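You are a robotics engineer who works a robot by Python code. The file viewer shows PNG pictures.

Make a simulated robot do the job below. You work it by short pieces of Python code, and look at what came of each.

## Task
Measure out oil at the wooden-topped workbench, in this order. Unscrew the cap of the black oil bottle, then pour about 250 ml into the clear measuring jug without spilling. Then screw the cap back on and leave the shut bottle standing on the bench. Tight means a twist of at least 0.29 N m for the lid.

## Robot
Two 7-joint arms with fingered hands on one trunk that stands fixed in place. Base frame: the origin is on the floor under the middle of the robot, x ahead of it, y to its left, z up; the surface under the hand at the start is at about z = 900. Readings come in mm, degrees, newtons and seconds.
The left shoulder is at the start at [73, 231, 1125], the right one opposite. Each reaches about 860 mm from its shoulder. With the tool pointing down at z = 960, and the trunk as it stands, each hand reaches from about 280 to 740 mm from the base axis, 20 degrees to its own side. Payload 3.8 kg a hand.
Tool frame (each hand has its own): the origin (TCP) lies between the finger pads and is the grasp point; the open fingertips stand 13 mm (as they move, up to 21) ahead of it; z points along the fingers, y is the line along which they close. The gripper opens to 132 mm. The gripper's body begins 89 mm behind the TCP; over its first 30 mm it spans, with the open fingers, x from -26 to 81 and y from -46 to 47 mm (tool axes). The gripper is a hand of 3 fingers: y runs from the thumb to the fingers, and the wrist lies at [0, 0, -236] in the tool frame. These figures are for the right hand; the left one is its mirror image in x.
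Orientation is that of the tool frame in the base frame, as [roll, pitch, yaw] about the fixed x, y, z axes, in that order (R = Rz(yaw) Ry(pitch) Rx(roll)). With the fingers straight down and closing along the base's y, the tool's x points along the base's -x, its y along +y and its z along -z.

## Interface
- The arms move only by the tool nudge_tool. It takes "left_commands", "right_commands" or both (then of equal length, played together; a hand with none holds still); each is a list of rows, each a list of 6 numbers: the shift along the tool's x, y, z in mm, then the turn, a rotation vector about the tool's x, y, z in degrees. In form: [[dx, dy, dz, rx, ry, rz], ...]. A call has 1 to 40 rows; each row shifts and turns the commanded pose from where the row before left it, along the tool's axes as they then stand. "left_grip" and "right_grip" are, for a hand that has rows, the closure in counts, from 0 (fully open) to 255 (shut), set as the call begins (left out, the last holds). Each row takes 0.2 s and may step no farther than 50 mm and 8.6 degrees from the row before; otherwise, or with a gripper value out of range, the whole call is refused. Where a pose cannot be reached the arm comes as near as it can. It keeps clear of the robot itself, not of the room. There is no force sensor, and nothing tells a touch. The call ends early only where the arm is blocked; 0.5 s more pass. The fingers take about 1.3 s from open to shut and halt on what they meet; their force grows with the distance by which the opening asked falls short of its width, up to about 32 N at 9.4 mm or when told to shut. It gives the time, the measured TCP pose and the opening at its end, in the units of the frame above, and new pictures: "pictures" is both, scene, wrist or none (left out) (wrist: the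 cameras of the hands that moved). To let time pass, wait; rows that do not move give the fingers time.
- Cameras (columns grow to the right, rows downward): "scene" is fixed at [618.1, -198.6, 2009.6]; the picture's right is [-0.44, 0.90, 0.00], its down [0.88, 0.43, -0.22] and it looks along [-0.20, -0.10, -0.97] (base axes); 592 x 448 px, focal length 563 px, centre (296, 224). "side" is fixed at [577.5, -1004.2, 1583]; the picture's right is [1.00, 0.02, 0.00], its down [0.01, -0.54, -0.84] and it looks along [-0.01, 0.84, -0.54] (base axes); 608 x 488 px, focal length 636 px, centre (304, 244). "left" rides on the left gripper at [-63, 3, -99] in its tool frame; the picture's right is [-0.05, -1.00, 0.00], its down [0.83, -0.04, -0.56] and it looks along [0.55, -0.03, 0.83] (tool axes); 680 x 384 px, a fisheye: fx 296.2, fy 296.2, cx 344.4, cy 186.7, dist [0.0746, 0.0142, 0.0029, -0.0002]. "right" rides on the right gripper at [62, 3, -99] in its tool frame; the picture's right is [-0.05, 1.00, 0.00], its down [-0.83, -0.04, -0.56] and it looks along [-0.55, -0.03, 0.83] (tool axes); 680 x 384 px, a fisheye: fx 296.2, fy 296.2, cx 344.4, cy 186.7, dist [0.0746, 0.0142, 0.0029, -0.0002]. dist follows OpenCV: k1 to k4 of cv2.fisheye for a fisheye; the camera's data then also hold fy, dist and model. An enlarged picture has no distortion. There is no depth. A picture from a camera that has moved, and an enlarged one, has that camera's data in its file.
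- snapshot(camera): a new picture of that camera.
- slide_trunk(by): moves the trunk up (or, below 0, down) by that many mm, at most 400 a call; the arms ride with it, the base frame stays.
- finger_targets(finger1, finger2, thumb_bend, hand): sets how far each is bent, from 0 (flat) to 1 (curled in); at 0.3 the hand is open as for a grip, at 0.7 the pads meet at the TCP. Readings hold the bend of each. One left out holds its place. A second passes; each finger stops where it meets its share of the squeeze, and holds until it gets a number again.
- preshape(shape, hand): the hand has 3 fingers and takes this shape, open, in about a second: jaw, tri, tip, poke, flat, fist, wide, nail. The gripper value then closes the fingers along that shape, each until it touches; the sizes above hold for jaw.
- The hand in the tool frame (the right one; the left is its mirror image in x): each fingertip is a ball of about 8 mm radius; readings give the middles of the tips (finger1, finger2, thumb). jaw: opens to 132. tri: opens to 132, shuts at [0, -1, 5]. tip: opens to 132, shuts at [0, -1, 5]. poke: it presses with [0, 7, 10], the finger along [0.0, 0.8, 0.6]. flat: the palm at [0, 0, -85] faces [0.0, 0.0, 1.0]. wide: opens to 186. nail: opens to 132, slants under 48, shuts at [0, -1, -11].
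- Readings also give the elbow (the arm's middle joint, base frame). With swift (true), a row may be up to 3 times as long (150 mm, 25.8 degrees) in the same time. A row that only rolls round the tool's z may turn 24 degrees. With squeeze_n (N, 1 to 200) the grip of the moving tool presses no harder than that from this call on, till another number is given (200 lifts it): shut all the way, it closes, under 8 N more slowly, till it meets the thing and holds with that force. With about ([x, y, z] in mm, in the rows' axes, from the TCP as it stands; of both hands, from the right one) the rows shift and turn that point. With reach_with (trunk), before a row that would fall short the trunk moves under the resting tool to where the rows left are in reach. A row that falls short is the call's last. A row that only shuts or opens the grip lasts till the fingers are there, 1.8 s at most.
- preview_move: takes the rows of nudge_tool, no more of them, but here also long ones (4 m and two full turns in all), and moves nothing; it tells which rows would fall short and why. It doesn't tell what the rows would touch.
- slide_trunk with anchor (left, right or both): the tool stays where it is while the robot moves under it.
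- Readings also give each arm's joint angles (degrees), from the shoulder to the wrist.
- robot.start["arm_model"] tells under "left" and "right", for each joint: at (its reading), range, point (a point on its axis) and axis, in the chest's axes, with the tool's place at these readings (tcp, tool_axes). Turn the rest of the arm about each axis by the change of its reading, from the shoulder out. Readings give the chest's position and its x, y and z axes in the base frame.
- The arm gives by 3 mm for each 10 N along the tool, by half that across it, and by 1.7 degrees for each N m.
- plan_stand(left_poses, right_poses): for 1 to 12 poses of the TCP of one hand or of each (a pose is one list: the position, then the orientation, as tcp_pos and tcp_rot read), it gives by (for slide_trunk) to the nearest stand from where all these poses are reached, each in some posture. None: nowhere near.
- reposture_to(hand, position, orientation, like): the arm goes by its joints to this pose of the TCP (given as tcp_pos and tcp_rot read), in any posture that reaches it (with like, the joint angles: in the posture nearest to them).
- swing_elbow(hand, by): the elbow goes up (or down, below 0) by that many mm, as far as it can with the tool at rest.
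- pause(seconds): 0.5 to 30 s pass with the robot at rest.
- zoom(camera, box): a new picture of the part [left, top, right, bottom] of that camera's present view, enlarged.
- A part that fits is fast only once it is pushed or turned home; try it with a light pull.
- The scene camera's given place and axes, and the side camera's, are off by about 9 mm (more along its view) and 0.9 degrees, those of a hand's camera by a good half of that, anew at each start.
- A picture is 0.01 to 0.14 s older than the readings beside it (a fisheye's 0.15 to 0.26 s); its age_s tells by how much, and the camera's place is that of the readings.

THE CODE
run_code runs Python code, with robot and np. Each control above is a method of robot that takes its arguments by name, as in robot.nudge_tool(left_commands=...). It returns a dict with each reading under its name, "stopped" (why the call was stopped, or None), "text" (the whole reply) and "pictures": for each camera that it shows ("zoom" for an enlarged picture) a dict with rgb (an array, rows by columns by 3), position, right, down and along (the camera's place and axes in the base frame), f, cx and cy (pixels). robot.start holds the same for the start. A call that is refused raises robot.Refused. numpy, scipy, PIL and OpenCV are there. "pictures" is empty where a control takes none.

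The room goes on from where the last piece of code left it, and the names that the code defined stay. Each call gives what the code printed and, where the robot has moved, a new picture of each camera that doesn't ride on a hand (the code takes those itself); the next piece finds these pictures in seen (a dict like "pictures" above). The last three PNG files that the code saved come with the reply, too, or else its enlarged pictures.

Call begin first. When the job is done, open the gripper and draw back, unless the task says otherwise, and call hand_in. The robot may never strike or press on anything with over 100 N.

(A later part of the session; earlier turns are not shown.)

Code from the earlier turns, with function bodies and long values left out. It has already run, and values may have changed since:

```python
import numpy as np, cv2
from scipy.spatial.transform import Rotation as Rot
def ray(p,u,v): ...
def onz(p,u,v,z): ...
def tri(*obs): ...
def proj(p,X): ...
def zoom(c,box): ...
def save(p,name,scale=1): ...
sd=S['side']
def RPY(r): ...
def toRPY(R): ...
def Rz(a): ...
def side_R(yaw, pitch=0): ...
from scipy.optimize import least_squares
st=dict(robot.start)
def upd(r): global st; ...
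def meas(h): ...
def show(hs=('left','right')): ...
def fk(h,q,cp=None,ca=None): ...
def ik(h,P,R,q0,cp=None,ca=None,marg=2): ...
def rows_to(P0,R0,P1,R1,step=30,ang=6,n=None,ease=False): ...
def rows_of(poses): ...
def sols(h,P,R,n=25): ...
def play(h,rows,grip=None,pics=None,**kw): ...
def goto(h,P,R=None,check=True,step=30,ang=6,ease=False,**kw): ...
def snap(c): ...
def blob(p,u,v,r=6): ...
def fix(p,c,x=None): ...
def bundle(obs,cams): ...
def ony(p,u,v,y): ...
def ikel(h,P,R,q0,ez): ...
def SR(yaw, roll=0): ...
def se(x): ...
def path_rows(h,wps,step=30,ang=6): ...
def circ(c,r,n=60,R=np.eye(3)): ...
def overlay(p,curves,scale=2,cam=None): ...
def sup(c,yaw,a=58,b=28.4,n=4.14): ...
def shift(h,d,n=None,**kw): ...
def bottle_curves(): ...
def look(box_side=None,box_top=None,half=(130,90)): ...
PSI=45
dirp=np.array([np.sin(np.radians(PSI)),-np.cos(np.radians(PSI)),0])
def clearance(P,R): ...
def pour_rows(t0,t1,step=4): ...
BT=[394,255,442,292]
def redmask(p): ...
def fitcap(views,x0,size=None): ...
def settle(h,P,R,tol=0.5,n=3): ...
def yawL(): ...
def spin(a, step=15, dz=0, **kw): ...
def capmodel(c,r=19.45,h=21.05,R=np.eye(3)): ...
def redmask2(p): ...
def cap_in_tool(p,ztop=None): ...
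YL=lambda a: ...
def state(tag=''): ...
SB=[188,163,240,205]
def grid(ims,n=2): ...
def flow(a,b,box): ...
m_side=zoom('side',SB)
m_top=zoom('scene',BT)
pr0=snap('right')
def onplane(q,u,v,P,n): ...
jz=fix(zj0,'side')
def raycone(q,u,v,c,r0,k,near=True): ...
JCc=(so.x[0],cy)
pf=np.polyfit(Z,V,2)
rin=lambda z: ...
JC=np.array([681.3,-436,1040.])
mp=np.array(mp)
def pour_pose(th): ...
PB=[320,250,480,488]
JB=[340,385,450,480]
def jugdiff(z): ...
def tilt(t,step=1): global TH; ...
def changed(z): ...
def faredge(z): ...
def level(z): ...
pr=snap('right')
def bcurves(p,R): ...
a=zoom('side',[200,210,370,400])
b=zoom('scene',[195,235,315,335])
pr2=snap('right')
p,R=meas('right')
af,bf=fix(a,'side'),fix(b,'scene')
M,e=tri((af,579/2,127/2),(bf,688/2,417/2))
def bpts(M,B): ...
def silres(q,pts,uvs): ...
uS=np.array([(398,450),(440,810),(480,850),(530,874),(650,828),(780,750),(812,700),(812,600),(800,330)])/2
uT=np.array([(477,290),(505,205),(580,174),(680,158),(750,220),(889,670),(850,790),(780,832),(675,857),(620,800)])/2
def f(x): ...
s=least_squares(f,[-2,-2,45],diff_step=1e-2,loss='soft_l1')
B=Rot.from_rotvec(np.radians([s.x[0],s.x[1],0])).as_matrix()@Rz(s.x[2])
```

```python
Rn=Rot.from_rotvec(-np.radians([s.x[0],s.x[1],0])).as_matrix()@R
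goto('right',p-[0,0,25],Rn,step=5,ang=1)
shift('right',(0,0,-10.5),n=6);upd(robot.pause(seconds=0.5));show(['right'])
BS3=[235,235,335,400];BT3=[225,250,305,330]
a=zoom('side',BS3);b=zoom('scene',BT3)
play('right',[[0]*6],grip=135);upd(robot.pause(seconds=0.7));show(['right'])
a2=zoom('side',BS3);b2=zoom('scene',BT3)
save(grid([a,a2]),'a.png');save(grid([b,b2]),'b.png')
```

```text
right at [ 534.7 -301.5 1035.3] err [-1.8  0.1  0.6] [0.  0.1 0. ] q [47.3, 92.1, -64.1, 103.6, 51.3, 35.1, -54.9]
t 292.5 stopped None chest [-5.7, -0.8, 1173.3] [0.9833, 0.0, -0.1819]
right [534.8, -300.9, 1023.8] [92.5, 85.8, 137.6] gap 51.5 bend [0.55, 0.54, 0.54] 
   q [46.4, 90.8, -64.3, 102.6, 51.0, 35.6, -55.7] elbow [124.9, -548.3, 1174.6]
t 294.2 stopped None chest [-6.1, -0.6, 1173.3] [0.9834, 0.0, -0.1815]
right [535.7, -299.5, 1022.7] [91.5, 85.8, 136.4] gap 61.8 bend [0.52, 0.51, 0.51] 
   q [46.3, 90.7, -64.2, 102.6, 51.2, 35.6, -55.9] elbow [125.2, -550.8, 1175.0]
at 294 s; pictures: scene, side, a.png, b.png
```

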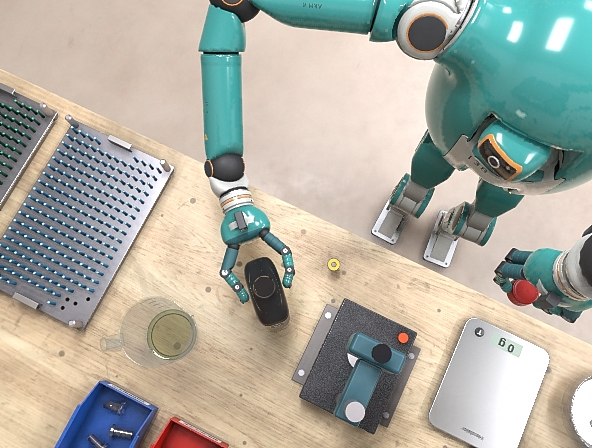

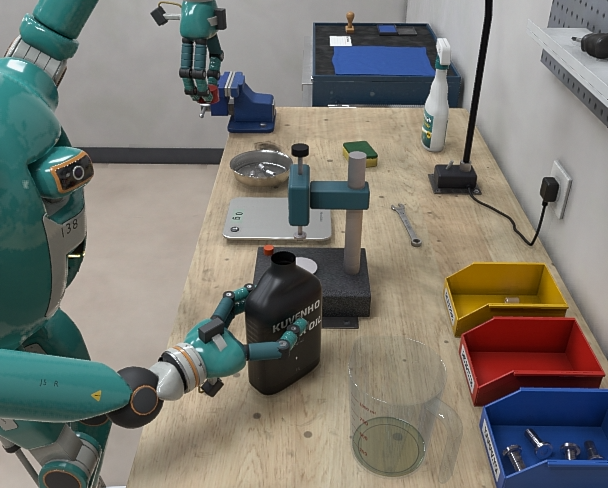

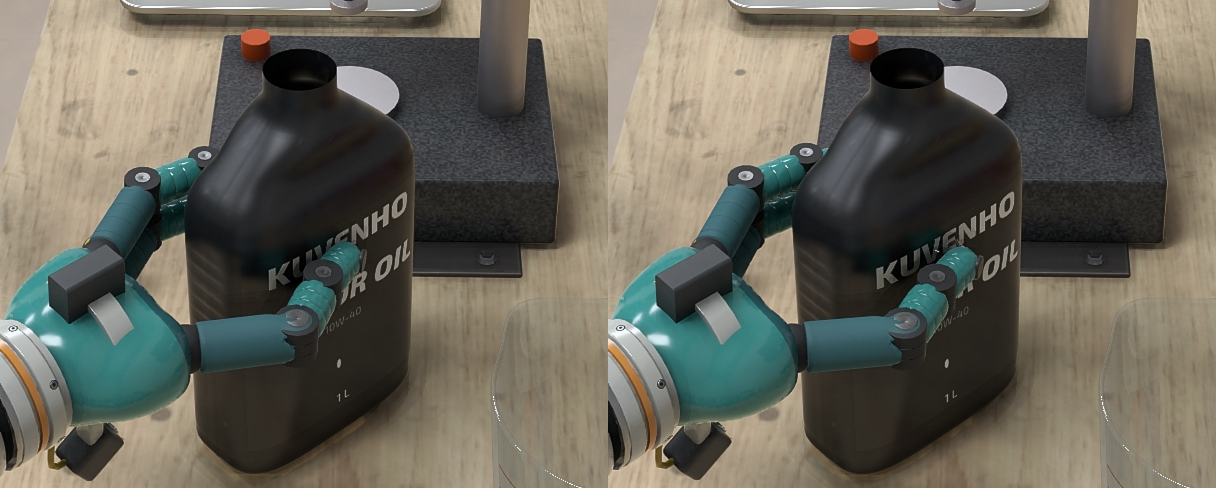

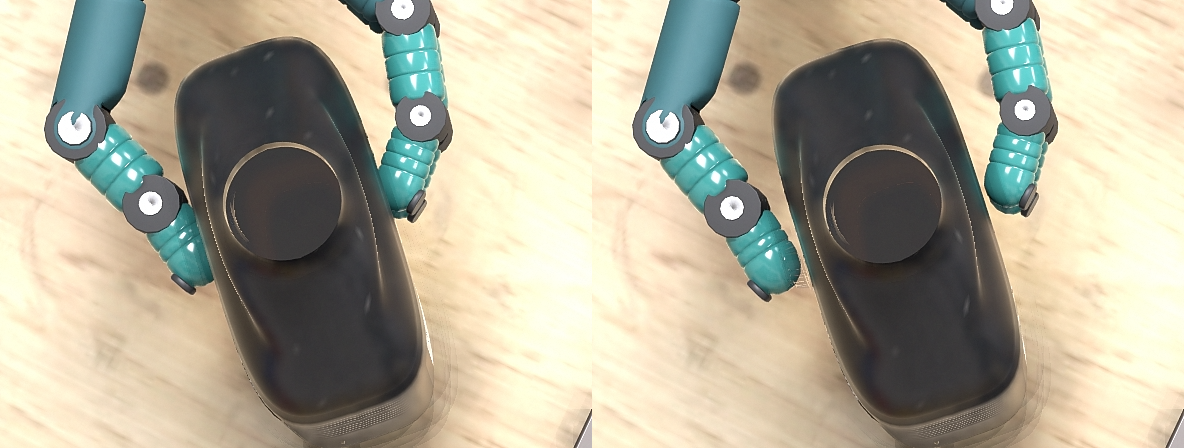

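```python
M,e=tri((fix(a2,'side'),299,68.5),(fix(b2,'scene'),291,204));print(M,e)
play('right',[[0]*6],grip=110)
zdir=np.array([np.cos(np.radians(44.3)),np.sin(np.radians(44.3)),0])
tgt=np.array([M[0],M[1],1000])-5*zdir-[2,0,0]
goto('right',tgt,SR(44.3),step=5,ang=1)
settle('right',tgt-[0,0,6],SR(44.3),tol=1,n=2)
a=zoom('side',[180,300,340,430]);b=zoom('scene',BT3);p,R=meas('right');tips=[p+R@t for t in st['right_fingertips']]
save(overlay(a,[circ(t,8,20,np.stack([sd['right'],sd['down'],sd['along']],1)) for t in tips],2,'side'),'a.png');save(overlay(b,[circ(t,8,20) for t in tips]+[circ((M[0],M[1],p[2]),2,10),sup((M[0],M[1],1035),44.3)],2,'scene'),'b.png')
```

```text
[ 540.66 -295.99 1105.13] [0.1, 0.1]
right at [ 533.8 -300.5 1002.8] err [-1.3 -1.   2.8] [0.1 0.4 0.3] q [43.6, 88.5, -63.3, 101.3, 51.2, 36.2, -62.2]
right at [ 535.3 -298.8  993.9] err [ 0.2  0.7 -0.1] [ 0.4 -0.2 -0.3] q [42.6, 87.1, -62.8, 100.5, 51.8, 36.4, -64.0]
at 299 s; pictures: scene, side, a.png, b.png
```

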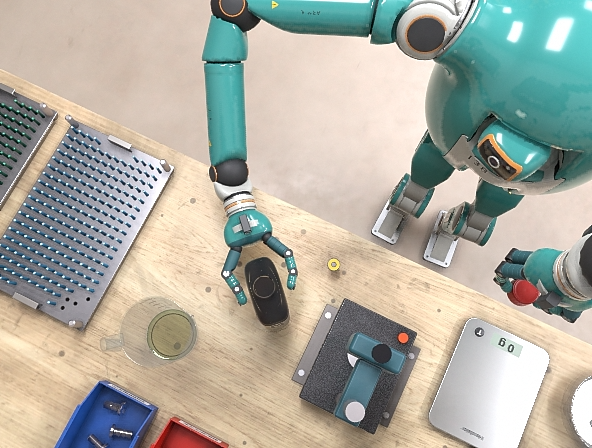

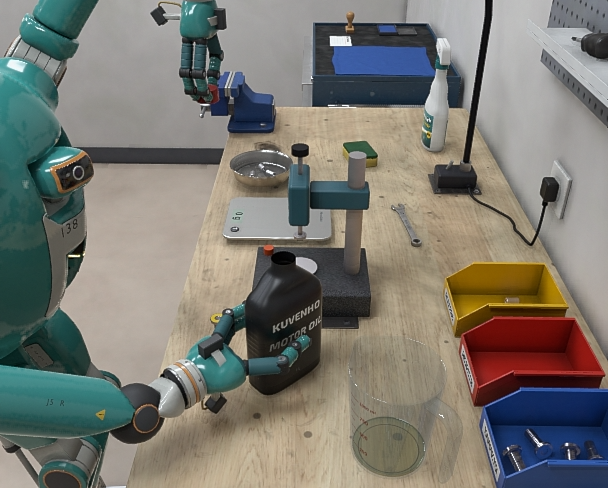

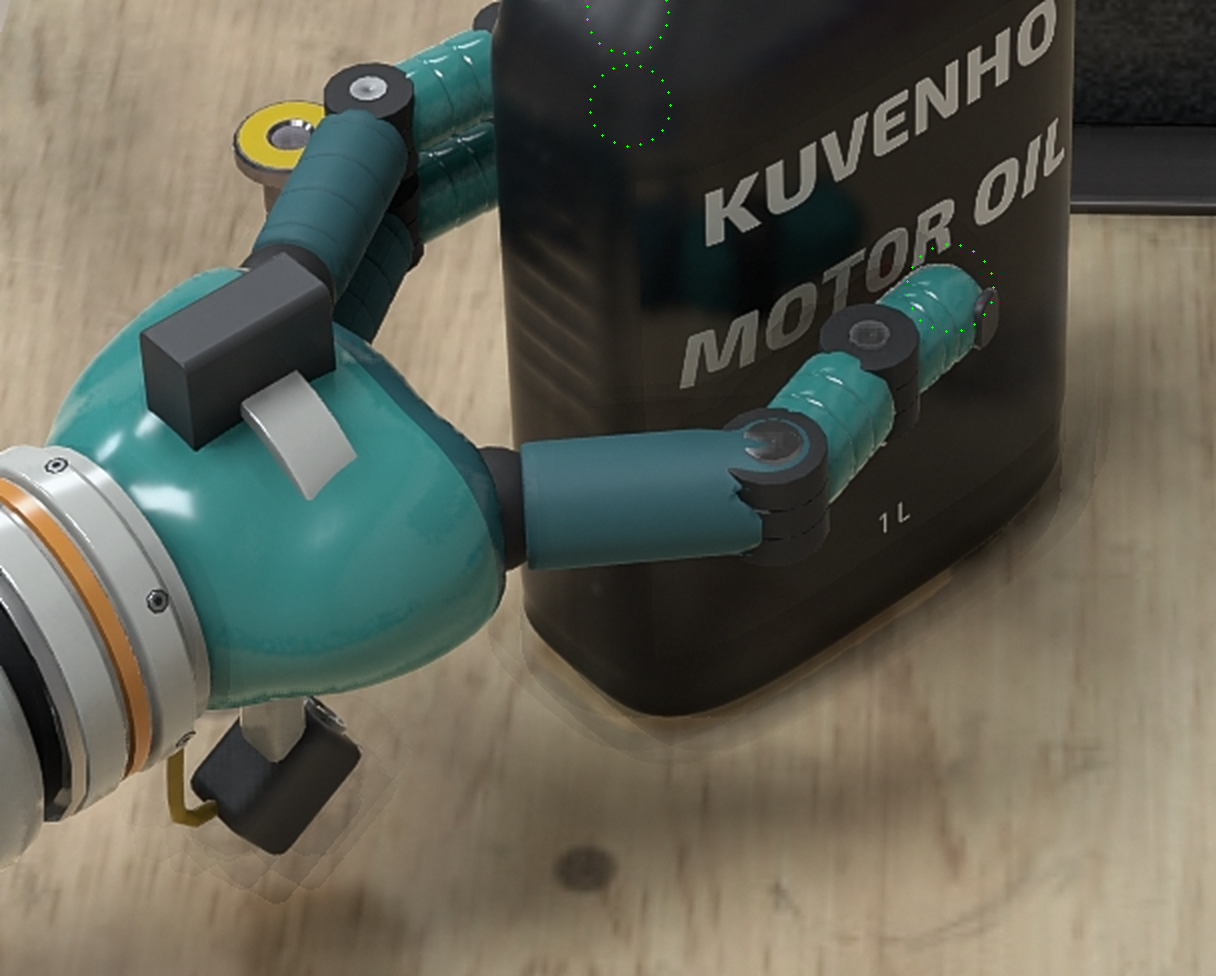

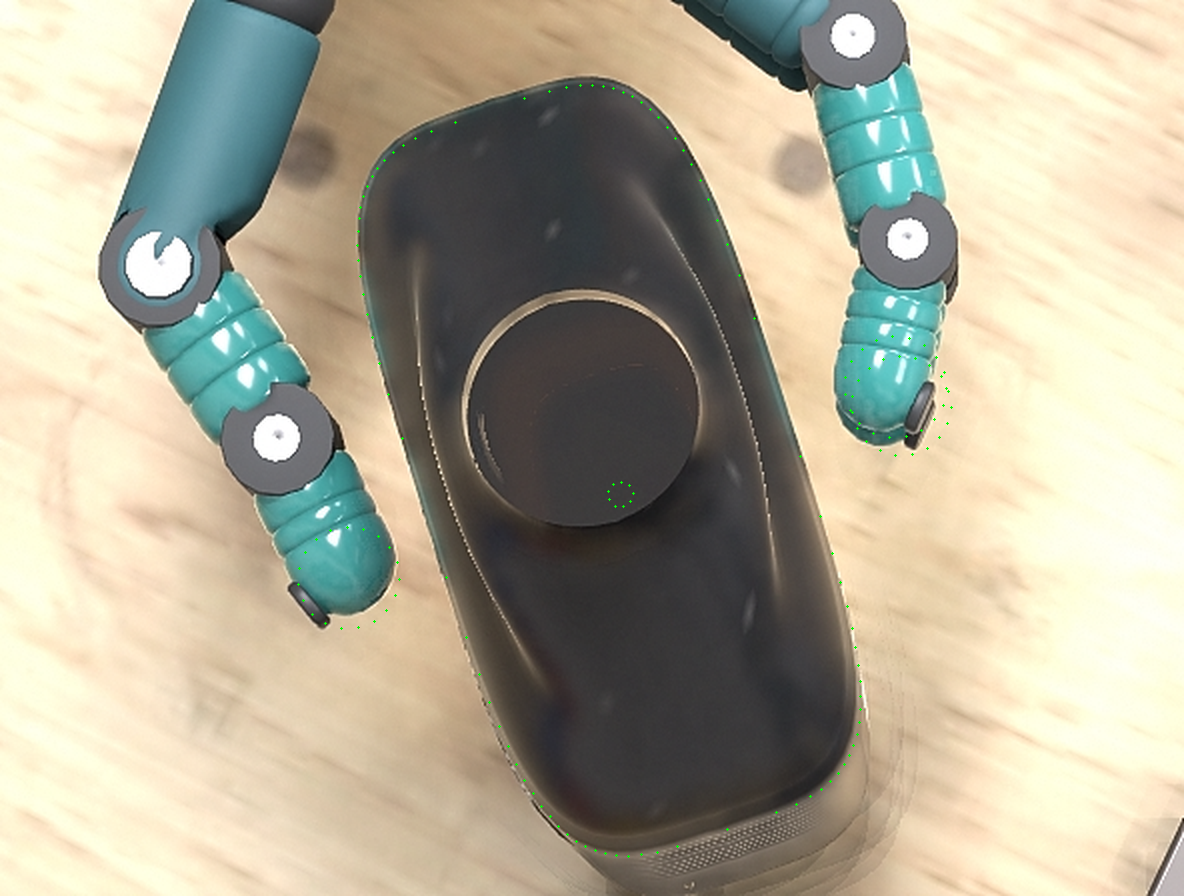

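```python
play('right',[[0,0,1.5,0,0,0]]*2+[[0]*6])
play('right',[[0]*6],grip=255);upd(robot.pause(seconds=0.7));show(['right']);print(st['right_fingertips'])
a2=zoom('side',BS3);b2=zoom('scene',BT3);pr0=snap('right');p,R=meas('right');G2=(p,R)
print('mouth in tool',R.T@(M-p))
lipT=np.array([-111.,-17.5,4.])
mp=mp-[16,0,0]
def pour_pose(th):
    R=SR(PSI,th)
    back=np.interp(th,[0,15,30,40,60,72,110],[135,80,32,22,16,10,10])
    z=np.interp(th,[0,15,30,40,50,60,70,80,90,100],[1191,1191,1184,1170,1147,1120,1099,1085,1077,1074])
    return JC*[1,1,0]-back*dirp+[0,0,z]-R@lipT,R
for th in range(0,111,10):
    P,R=pour_pose(th);print(th,P.round(0),np.round(clearance(P-[0,0,4],R),0))
save(grid([b,b2]),'b.png')
```

```text
t 301.7 stopped None chest [-5.9, -0.6, 1173.3] [0.9834, 0.0, -0.1817]
right [538.5, -297.8, 996.3] [78.8, 89.8, 123.3] gap 51.0 bend [0.55, 0.54, 0.54] 
   q [43.3, 86.7, -63.1, 100.2, 51.1, 35.9, -63.0] elbow [128.2, -548.5, 1155.1]
[[12.3, 34.5, 5.0], [-12.2, 33.9, 5.1], [-0.2, -33.7, 4.0]]
mouth in tool [-108.83    0.15    2.88]
0 [ 571. -331. 1080.] [54. 49.]
10 [ 583. -343. 1085.] [42. 35.]
20 [ 595. -355. 1090.] [32. 27.]
30 [ 606. -366. 1097.] [26. 20.]
40 [ 603. -363. 1096.] [33. 19.]
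50 [ 597. -357. 1089.] [34. 19.]
60 [ 593. -353. 1080.] [27. 27.]
70 [ 593. -353. 1077.] [20. 33.]
80 [ 592. -352. 1083.] [18. 40.]
90 [ 593. -353. 1094.] [21. 47.]
100 [ 596. -357. 1111.] [27. 54.]
110 [ 602. -362. 1128.] [34. 64.]
at 302 s; pictures: scene, side, b.png
```

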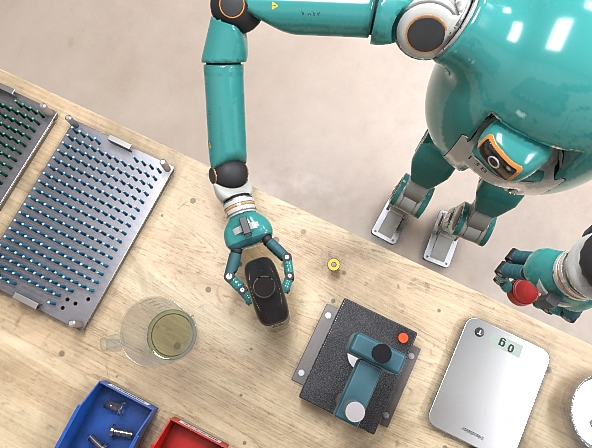

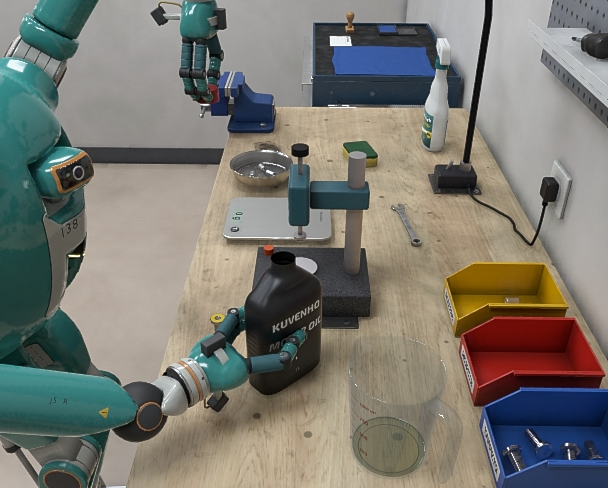

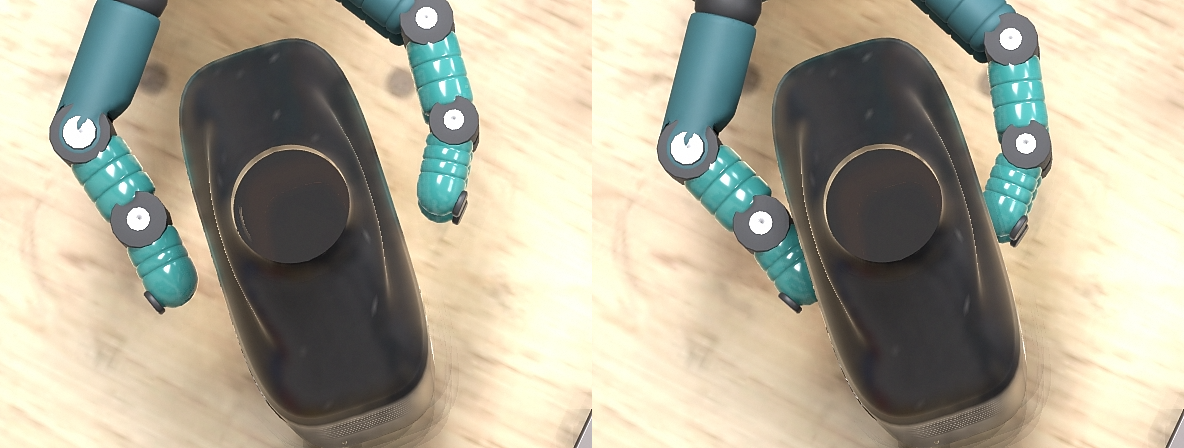

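```python
p,R=meas('right')
goto('right',p+[0,0,60],SR(44.5),step=8,ang=3,ease=True)
goto('right',*pour_pose(0),step=8,ang=3,ease=True);upd(robot.pause(seconds=0.5));settle('right',*pour_pose(0),tol=1.2,n=1)
TH=0;tilt(70,2.5);tilt(81,1.5)
log=[];ims=[]
def read():
    r=robot.zoom(camera='side',box=JB);z=r['pictures']['zoom'];import re
    t=r.get('time_s') or float(re.findall(r'at (\d+)',r['text'])[-1]) if (r.get('time_s') or re.findall(r'at (\d+)',r['text'])) else None
    return z,level(z),t
z,(V,_,_),t=read();t0=st['time_s'];Vp,tp=V,t0;print(V,t,t0)
rate=0
for i in range(30):
    if rate<6 and TH<99: tilt(TH+1)
    elif rate>16: tilt(TH-1)
    else: upd(robot.pause(seconds=0.5))
    z,(V,zz,sp),_=read();t=st['time_s'];rate=(V-Vp)/(t-tp);Vp,tp=V,t;log.append((t,TH,V));ims.append(z);print(t,TH,V,sp,round(rate,1))
    if V>150 or t-t0>50: break
a=zoom('side',PB);THlast=TH;tilt(TH-8,2);upd(robot.pause(seconds=1));z,L,_=read();print('after',L)
pr2=snap('right')
save(grid([ims[-1],z]),'a.png');save(a,'b.png',1.5);save(np.hstack([pr0['rgb'][:,150:530],pr2['rgb'][:,150:530]]),'c.png',1.5)
```

```text
right at [ 537.  -297.2 1054.2] err [-1.5  0.6 -2.1] [ 0.2  0.2 -0.2] q [48.1, 93.8, -62.6, 105.8, 53.1, 32.9, -58.9]
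right at [ 570.8 -329.8 1080. ] err [0.2 1.2 0. ] [-0.1 -0.3  0.2] q [55.4, 92.6, -65.6, 95.2, 41.1, 36.6, -43.0]
right at [ 570.8 -333.1 1080.7] err [ 0.2 -2.1  0.7] [-0.1 -0.3 -0.1] q [55.3, 92.7, -65.6, 95.1, 41.1, 36.8, -42.9]
8.1 None 316.8
318.0 82 8.5 0.56 0.3
319.2 83 8.8 0.92 0.3
320.6 84 8.4 0.76 -0.3
321.9 85 8.7 0.9 0.2
323.1 86 8.5 0.74 -0.2
324.6 87 8.2 0.67 -0.2
325.9 88 13.9 1.65 4.4
327.3 89 31.3 0.72 12.4
328.5 89 43.6 0.56 10.3
329.8 89 46.0 1.09 1.8
331.0 90 51.3 0.62 4.4
332.2 91 69.5 0.75 15.2
333.5 91 88.4 0.52 14.5
334.8 91 105.5 0.88 13.2
336.1 91 115.0 0.65 7.3
337.4 91 124.1 0.43 7.0
338.7 91 132.3 0.51 6.3
339.9 91 135.2 0.66 2.4
341.2 92 143.6 0.48 6.5
342.5 92 159.6 1.12 12.3
after (136.6, 918.44, 2.45)
at 346 s; pictures: scene, side, a.png, b.png, c.png
```

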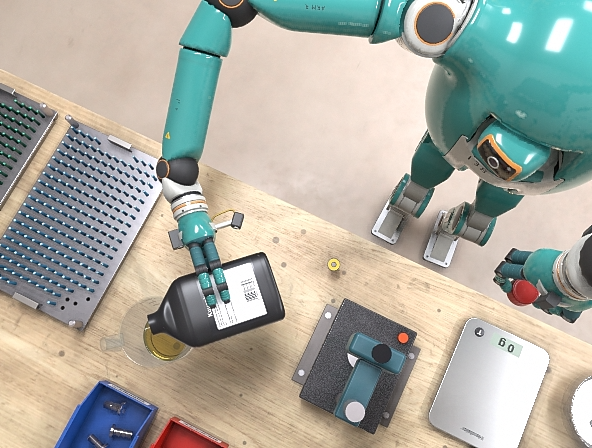

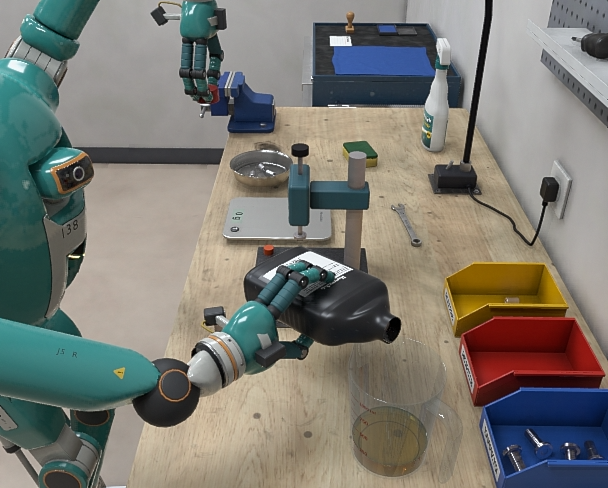

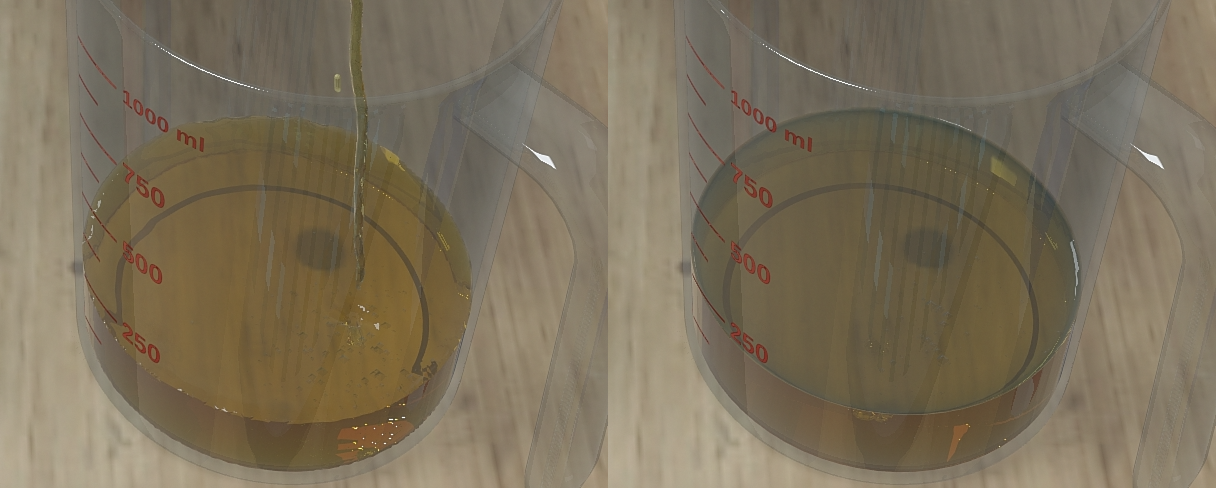

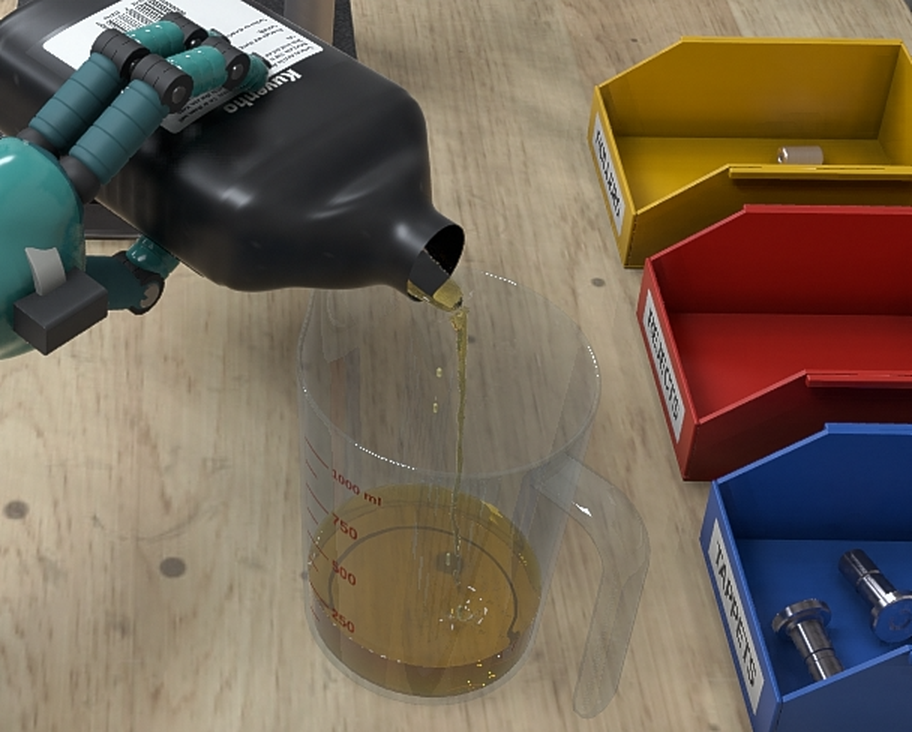

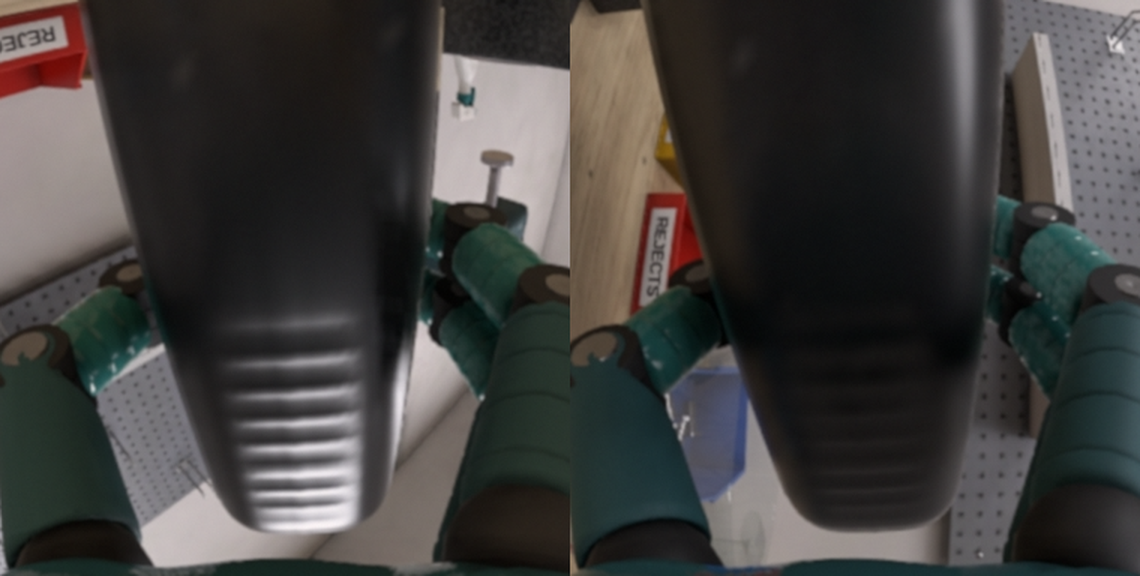

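```python
def edgelevel(z,show_=True):
    g=cv2.GaussianBlur(z['rgb'].astype(np.float32),(0,0),0.8);out={}
    from scipy.ndimage import map_coordinates as mc
    zz=np.arange(910,945,0.1)
    for name,a in(('far',np.radians(np.linspace(60,125,60))),('near',np.radians(np.linspace(-125,-60,60)))):
        prof=[]
        for z_ in zz:
            uv=proj(jz,np.stack([JCc[0]+rin(z_)*np.cos(a),JCc[1]+rin(z_)*np.sin(a),0*a+z_],1))-.5
            prof.append([mc(g[...,c],[uv[:,1],uv[:,0]],order=1).mean() for c in range(3)])
        prof=np.array(prof);d=np.linalg.norm(prof[4:]-prof[:-4],axis=1);k=d.argmax();out[name]=(round(zz[k+2],2),round(float(np.polyval(pf,zz[k+2])),1),round(float(d[k]),1))
    return out
z=zoom('side',JB);print(edgelevel(z),edgelevel(ims[-1]))
zf=zoom('side',[345,398,435,470])
save(zf,'a.png',2)
```

```text
{'far': (np.float64(924.3), 181.7, 13.4), 'near': (np.float64(924.6), 184.0, 8.9)} {'far': (np.float64(921.5), 160.1, 4.5), 'near': (np.float64(920.8), 154.7, 10.1)}
at 346 s; pictures: a.png
```

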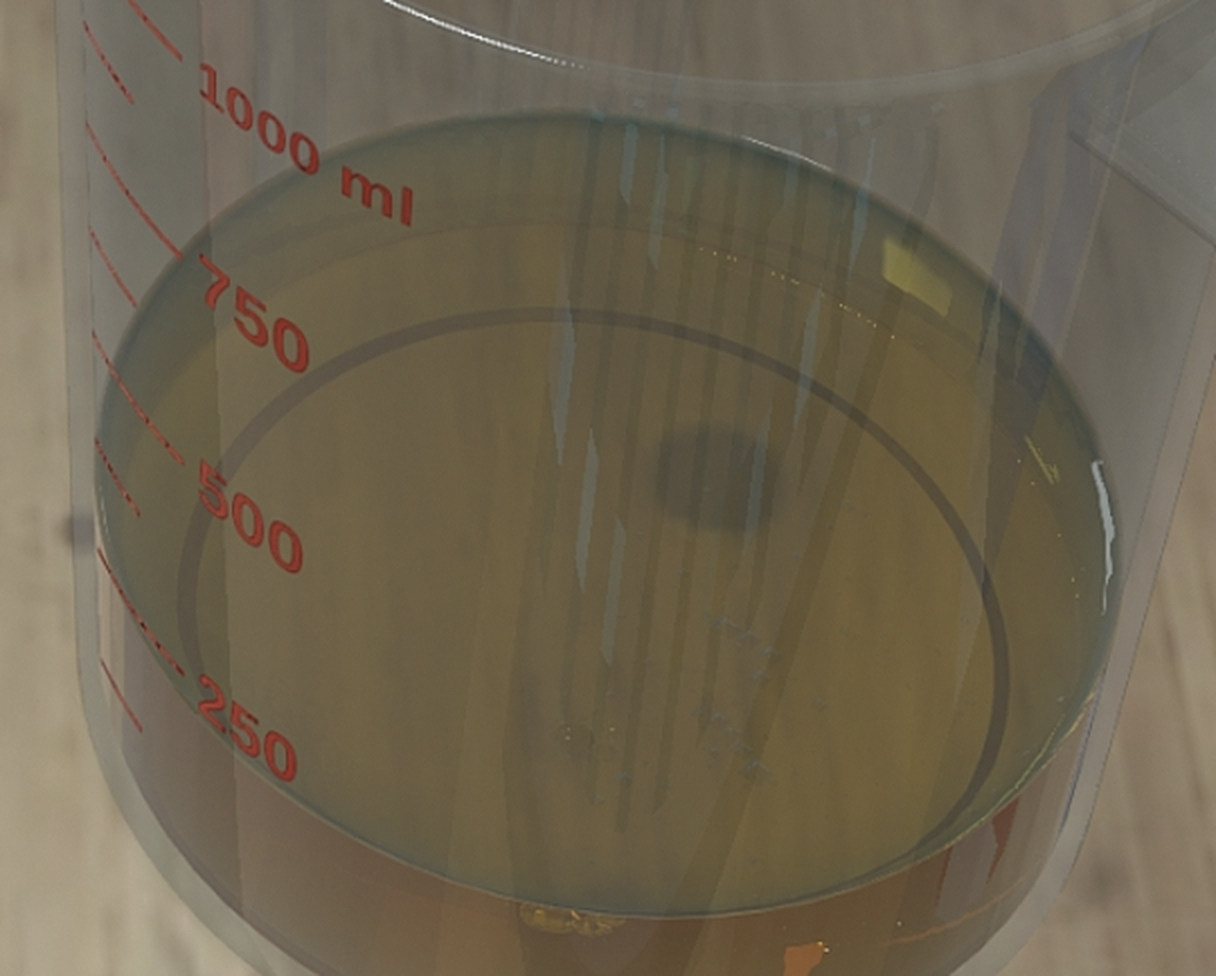

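```python
tilt(91,1.5);t0=tp=st['time_s'];Vp=180;rate=0;ims=[]
for i in range(30):
    if rate<3.5 and TH<100: tilt(TH+0.7)
    elif rate>13: tilt(TH-0.7)
    else: upd(robot.pause(seconds=0.5))
    z,(V,zz,sp),_=read();t=st['time_s'];V=max(V,178);rate=(V-Vp)/(t-tp);Vp,tp=V,t;ims.append(z);print(t,round(TH,1),V,sp,round(rate,1))
    if V+1.3*max(rate,0)>232 or t-t0>40: break
THlast=TH;tilt(TH-8,2.7);upd(robot.pause(seconds=2));z=zoom('side',JB);print('after',edgelevel(z),'last flowing',edgelevel(ims[-1]))
save(grid([ims[-1],z]),'a.png');save(zoom('side',[345,398,435,470]),'b.png',2)
```

```text
348.4 91.7 178 0.82 -2.5
349.8 92.4 178 1.06 0.0
351.0 93.1 181.3 1.28 2.8
352.1 93.8 189.9 1.26 7.8
353.4 93.8 207.3 0.95 13.4
354.6 93.1 217.4 0.7 8.4
355.9 93.1 222.0 0.71 3.5
357.2 93.1 225.5 0.73 2.7
358.3 93.8 229.2 0.63 3.4
after {'far': (np.float64(933.7), 255.7, 13.0), 'near': (np.float64(933.8), 256.5, 7.8)} last flowing {'far': (np.float64(934.6), 262.8, 16.3), 'near': (np.float64(929.9), 225.5, 6.1)}
at 362 s; pictures: scene, side, a.png, b.png
```

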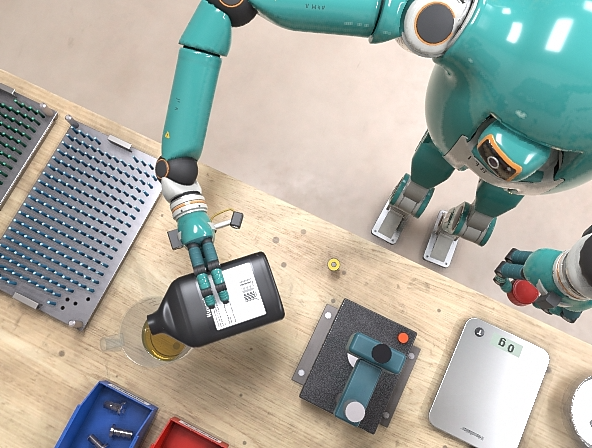

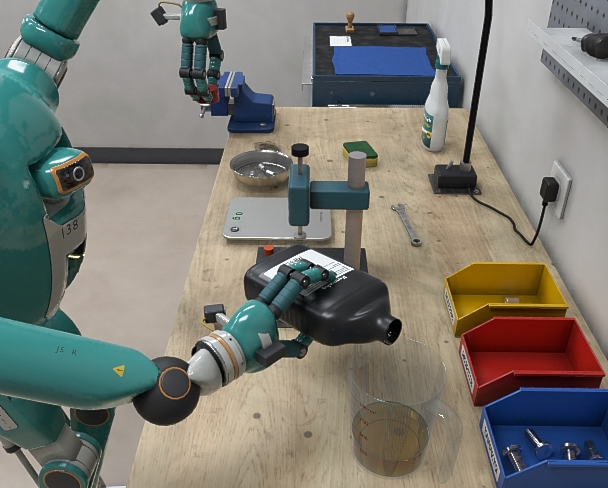

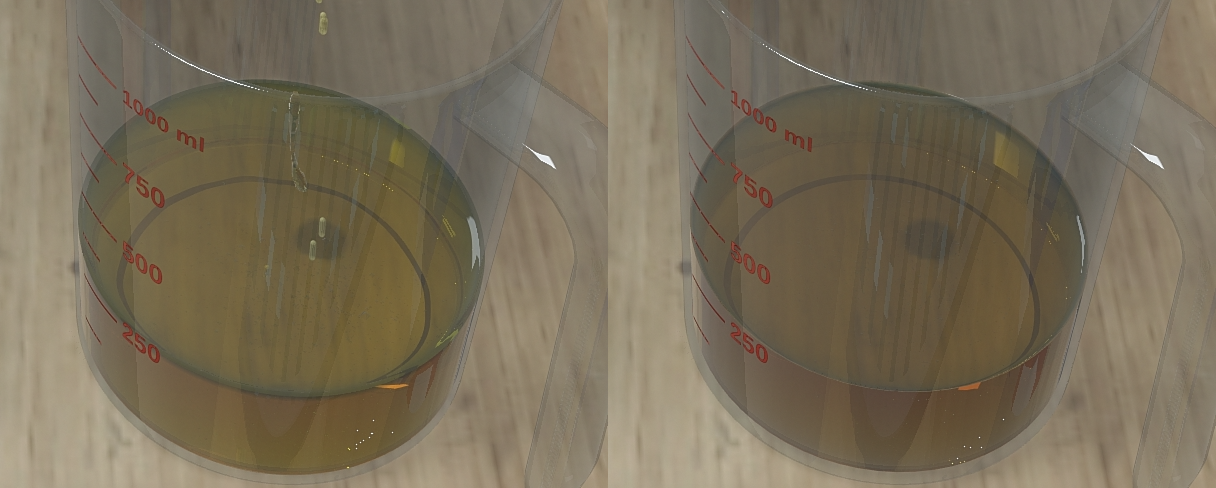

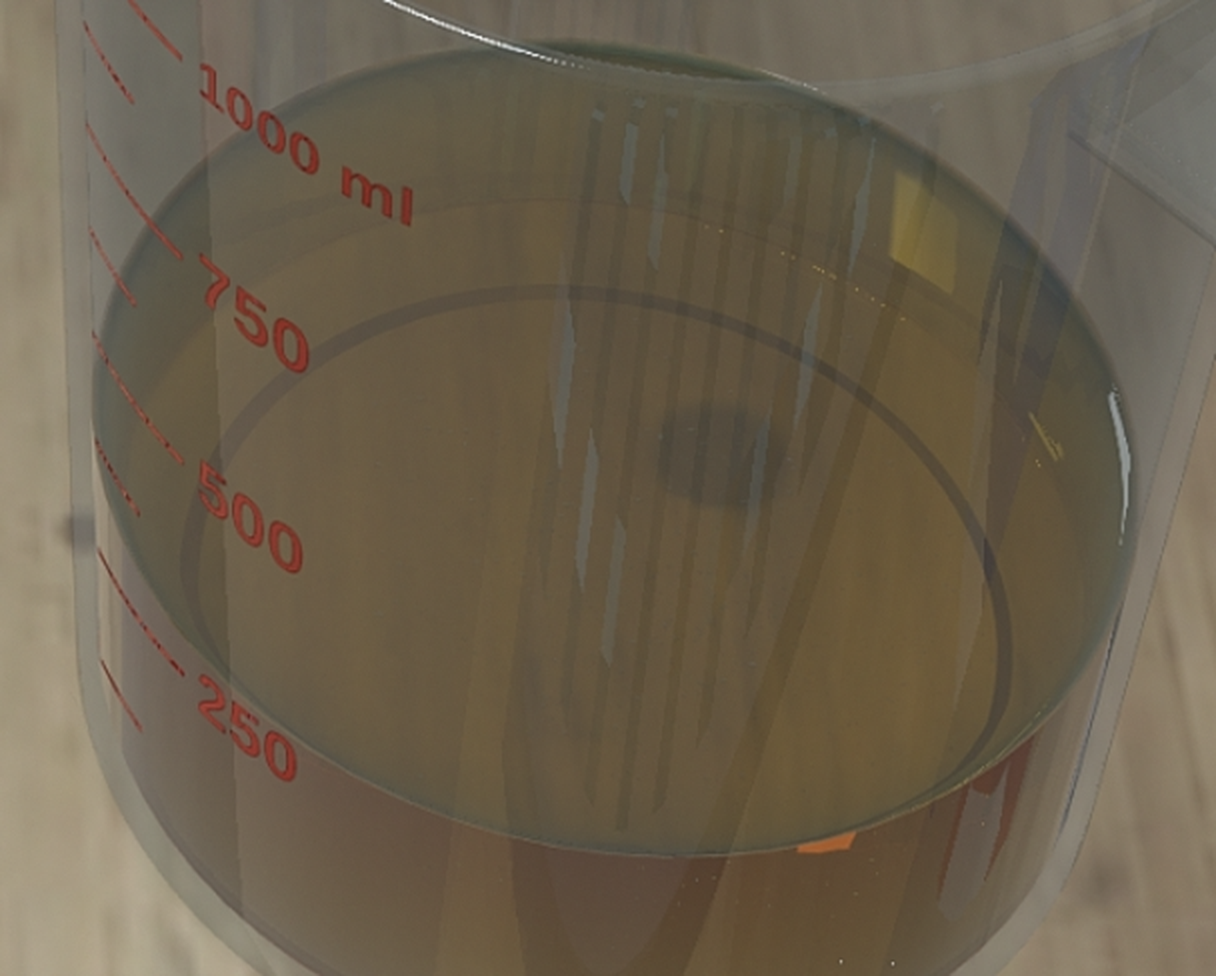

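```python
tilt(60,2.5);upd(robot.pause(seconds=1));tilt(0,3)
goto('right',(510,-280,1075),SR(56),step=12,ang=3,ease=True)
goto('right',(450,-200,1075),SR(67),step=12,ang=3,ease=True)
goto('right',(417,-86.4,1060),SR(69.7),step=12,ang=3,ease=True)
goto('right',(417,-86.4,1015),SR(69.7),step=8,ang=3);upd(robot.pause(seconds=0.5));show();print(st['right_fingertips'])
a=zoom('side',[150,160,290,325]);b=zoom('scene',[365,235,460,325]);pr2=snap('right')
p,R=meas('right');B=R@np.array([[0,0,-1],[0,1,0],[1,0,0]]);Mp=p+R@[-108.8,-2,3.5]
save(overlay(a,[bpts(Mp,B),circ(Mp,16.9,40,B)],2,'side'),'a.png');save(overlay(b,[bpts(Mp,B),circ(Mp,16.9,40,B)],2,'scene'),'b.png');save(np.hstack([pr0['rgb'][:,150:530],pr2['rgb'][:,150:530]]),'c.png',1.5)
```

```text
right at [ 510.2 -280.4 1074.3] err [ 0.2 -0.4 -0.7] [-0.2  0.4 -0.2] q [52.7, 95.6, -64.9, 103.8, 35.9, 41.2, -41.4]
right at [ 451.  -200.3 1074.8] err [ 1.  -0.3 -0.2] [-0.1  0.  -0.2] q [54.7, 94.9, -66.6, 114.7, 32.3, 39.8, -42.8]
right at [ 416.4  -86.2 1059.8] err [-0.6  0.2 -0.2] [ 0.1 -0.2 -0.2] q [51.9, 82.5, -60.9, 127.0, 40.3, 19.5, -57.5]
right at [ 416.1  -87.  1014.5] err [-0.9 -0.6 -0.5] [ 0.1 -0.2  0.4] q [49.7, 78.5, -65.0, 122.4, 37.9, 23.0, -61.2]
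t 381.1 stopped None chest [-7.0, 0.3, 1173.2] [0.9827, 0.0, -0.1851]
left [396.8, 51.2, 1225.5] [-179.8, -0.2, -15.3] gap 31.4 bend [0.62, 0.62, 0.6] 
   q [154.8, 47.6, -113.3, 89.2, -35.7, 85.0, 131.0] elbow [215.1, 288.0, 1462.4]
right [416.0, -87.1, 1014.7] [-29.7, 89.9, 40.4] gap 50.7 bend [0.55, 0.55, 0.54] 
   q [49.8, 78.5, -65.0, 122.5, 37.9, 23.0, -61.2] elbow [167.4, -530.8, 1127.5]
[[11.9, 34.0, 5.1], [-11.9, 34.5, 4.9], [-0.2, -33.7, 4.0]]
at 381 s; pictures: scene, side, a.png, b.png, c.png
```

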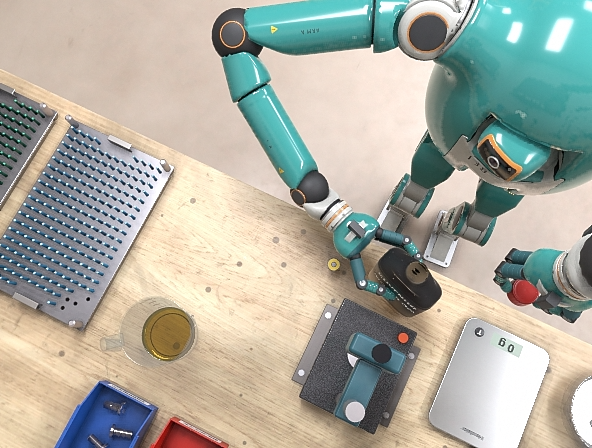

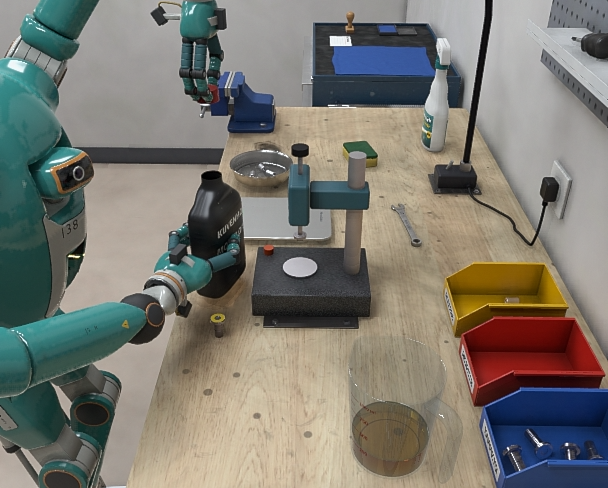

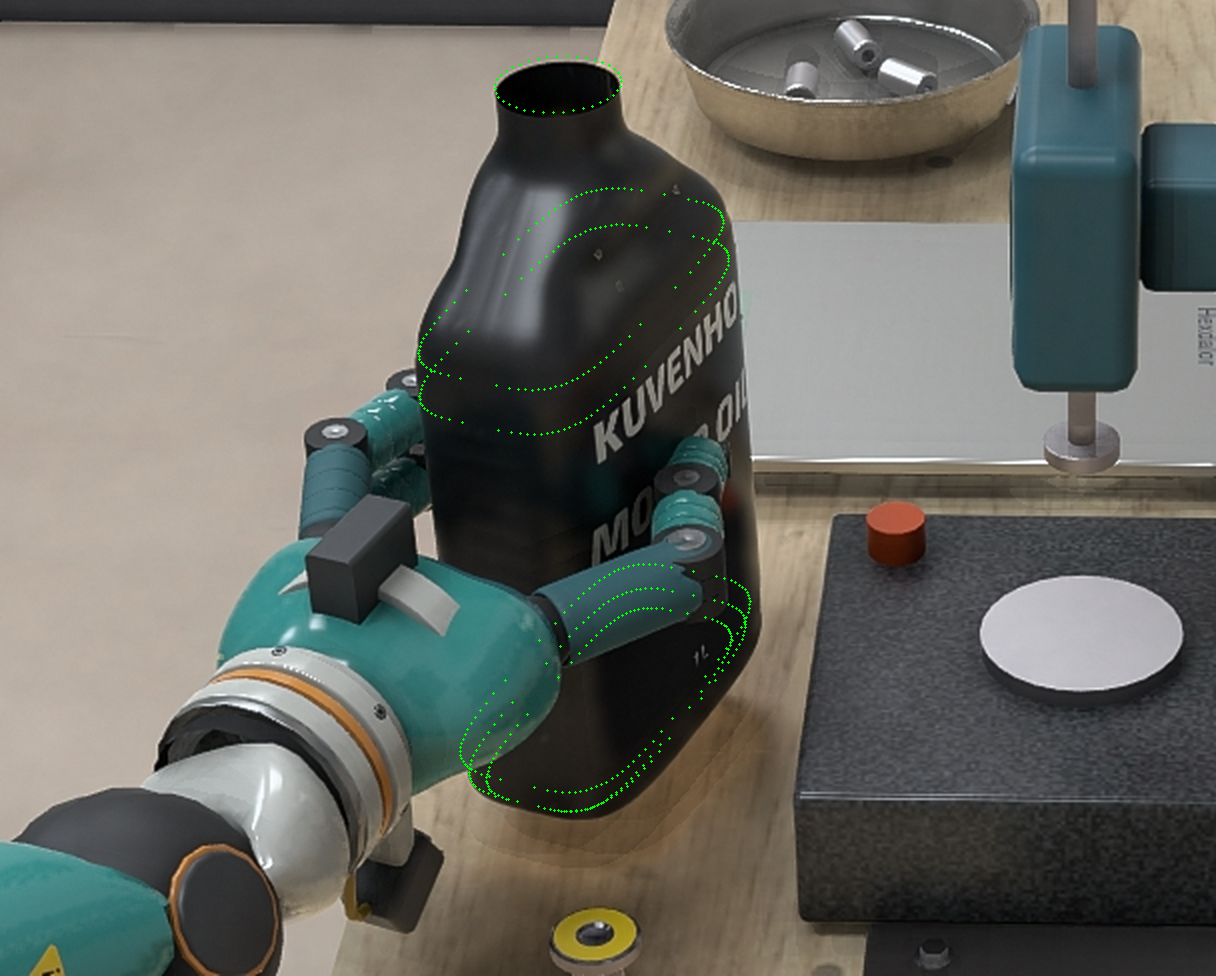

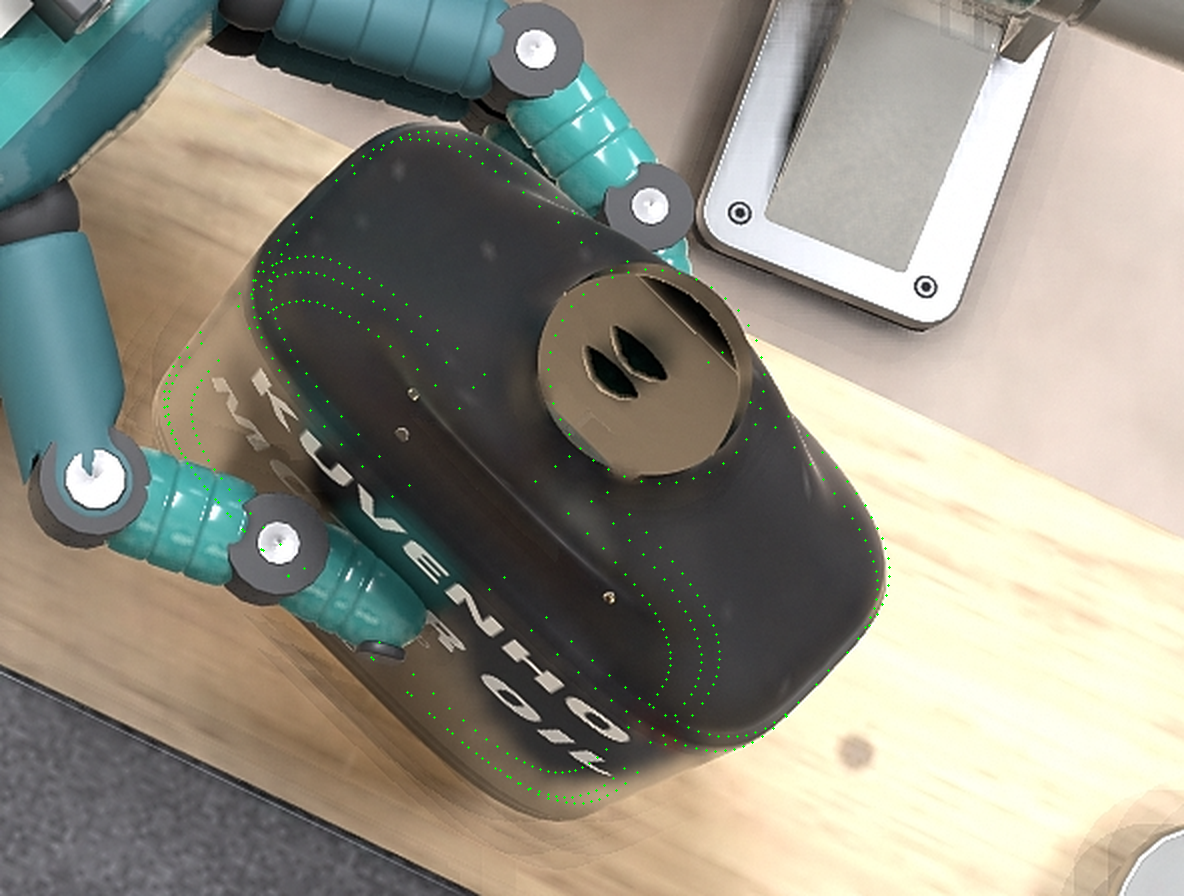

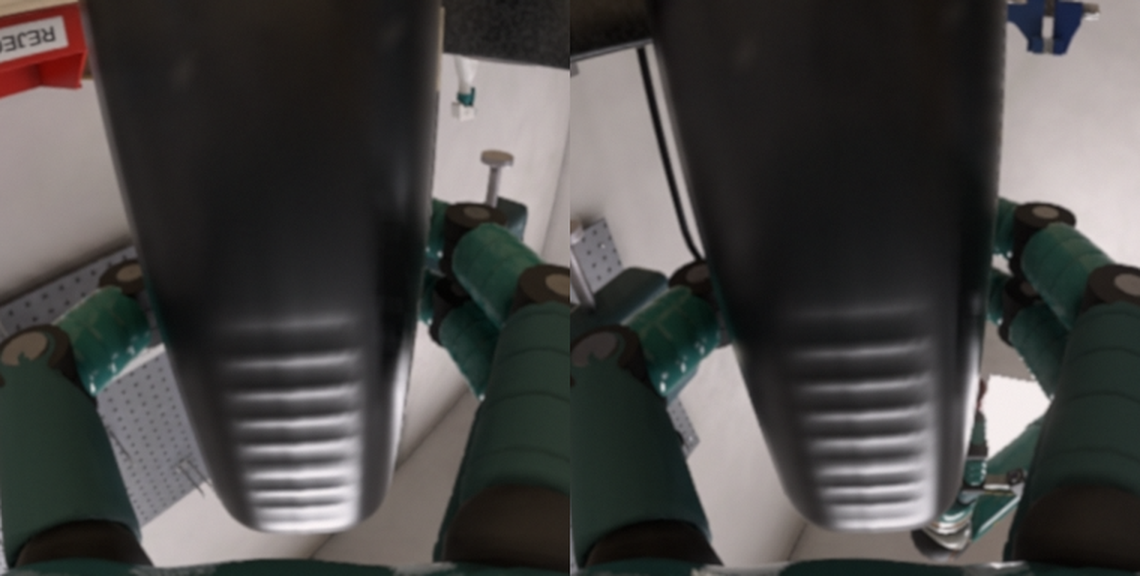

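```python
M,e=tri((fix(a,'side'),558/2,87/2),(fix(b,'scene'),643/2,371/2));print(M,e)
goto('right',p-[0,0,12],SR(69.7,0.8),step=4,ang=1)
p2,_=meas('right');shift('right',(0,0,(p[2]-(M[2]-1105))-p2[2]-0.3),n=5);upd(robot.pause(seconds=0.5));show(['right'])
m1=zoom('side',SB)
play('right',[[0]*6],grip=125);upd(robot.pause(seconds=0.7))
m2=zoom('side',SB);m2t=zoom('scene',BT)
save(grid([m_side,m1,m2],3),'a.png');save(grid([m_top,m2t]),'b.png')
```

```text
[ 419.21  -86.89 1123.89] [0.0, 0.0]
right at [ 417.6  -85.6 1003.7] err [1.6 1.5 1. ] [-0.1  0.1 -0.1] q [48.5, 77.2, -65.0, 121.6, 38.0, 22.7, -61.9]
t 383.7 stopped None chest [-7.3, 0.4, 1173.2] [0.9828, 0.0, -0.1847]
right [416.8, -87.2, 996.0] [94.5, 89.2, 164.2] gap 50.7 bend [0.55, 0.55, 0.54] 
   q [47.8, 76.7, -65.3, 120.9, 37.4, 23.3, -62.3] elbow [167.1, -525.4, 1111.9]
at 386 s; pictures: scene, side, a.png, b.png
```

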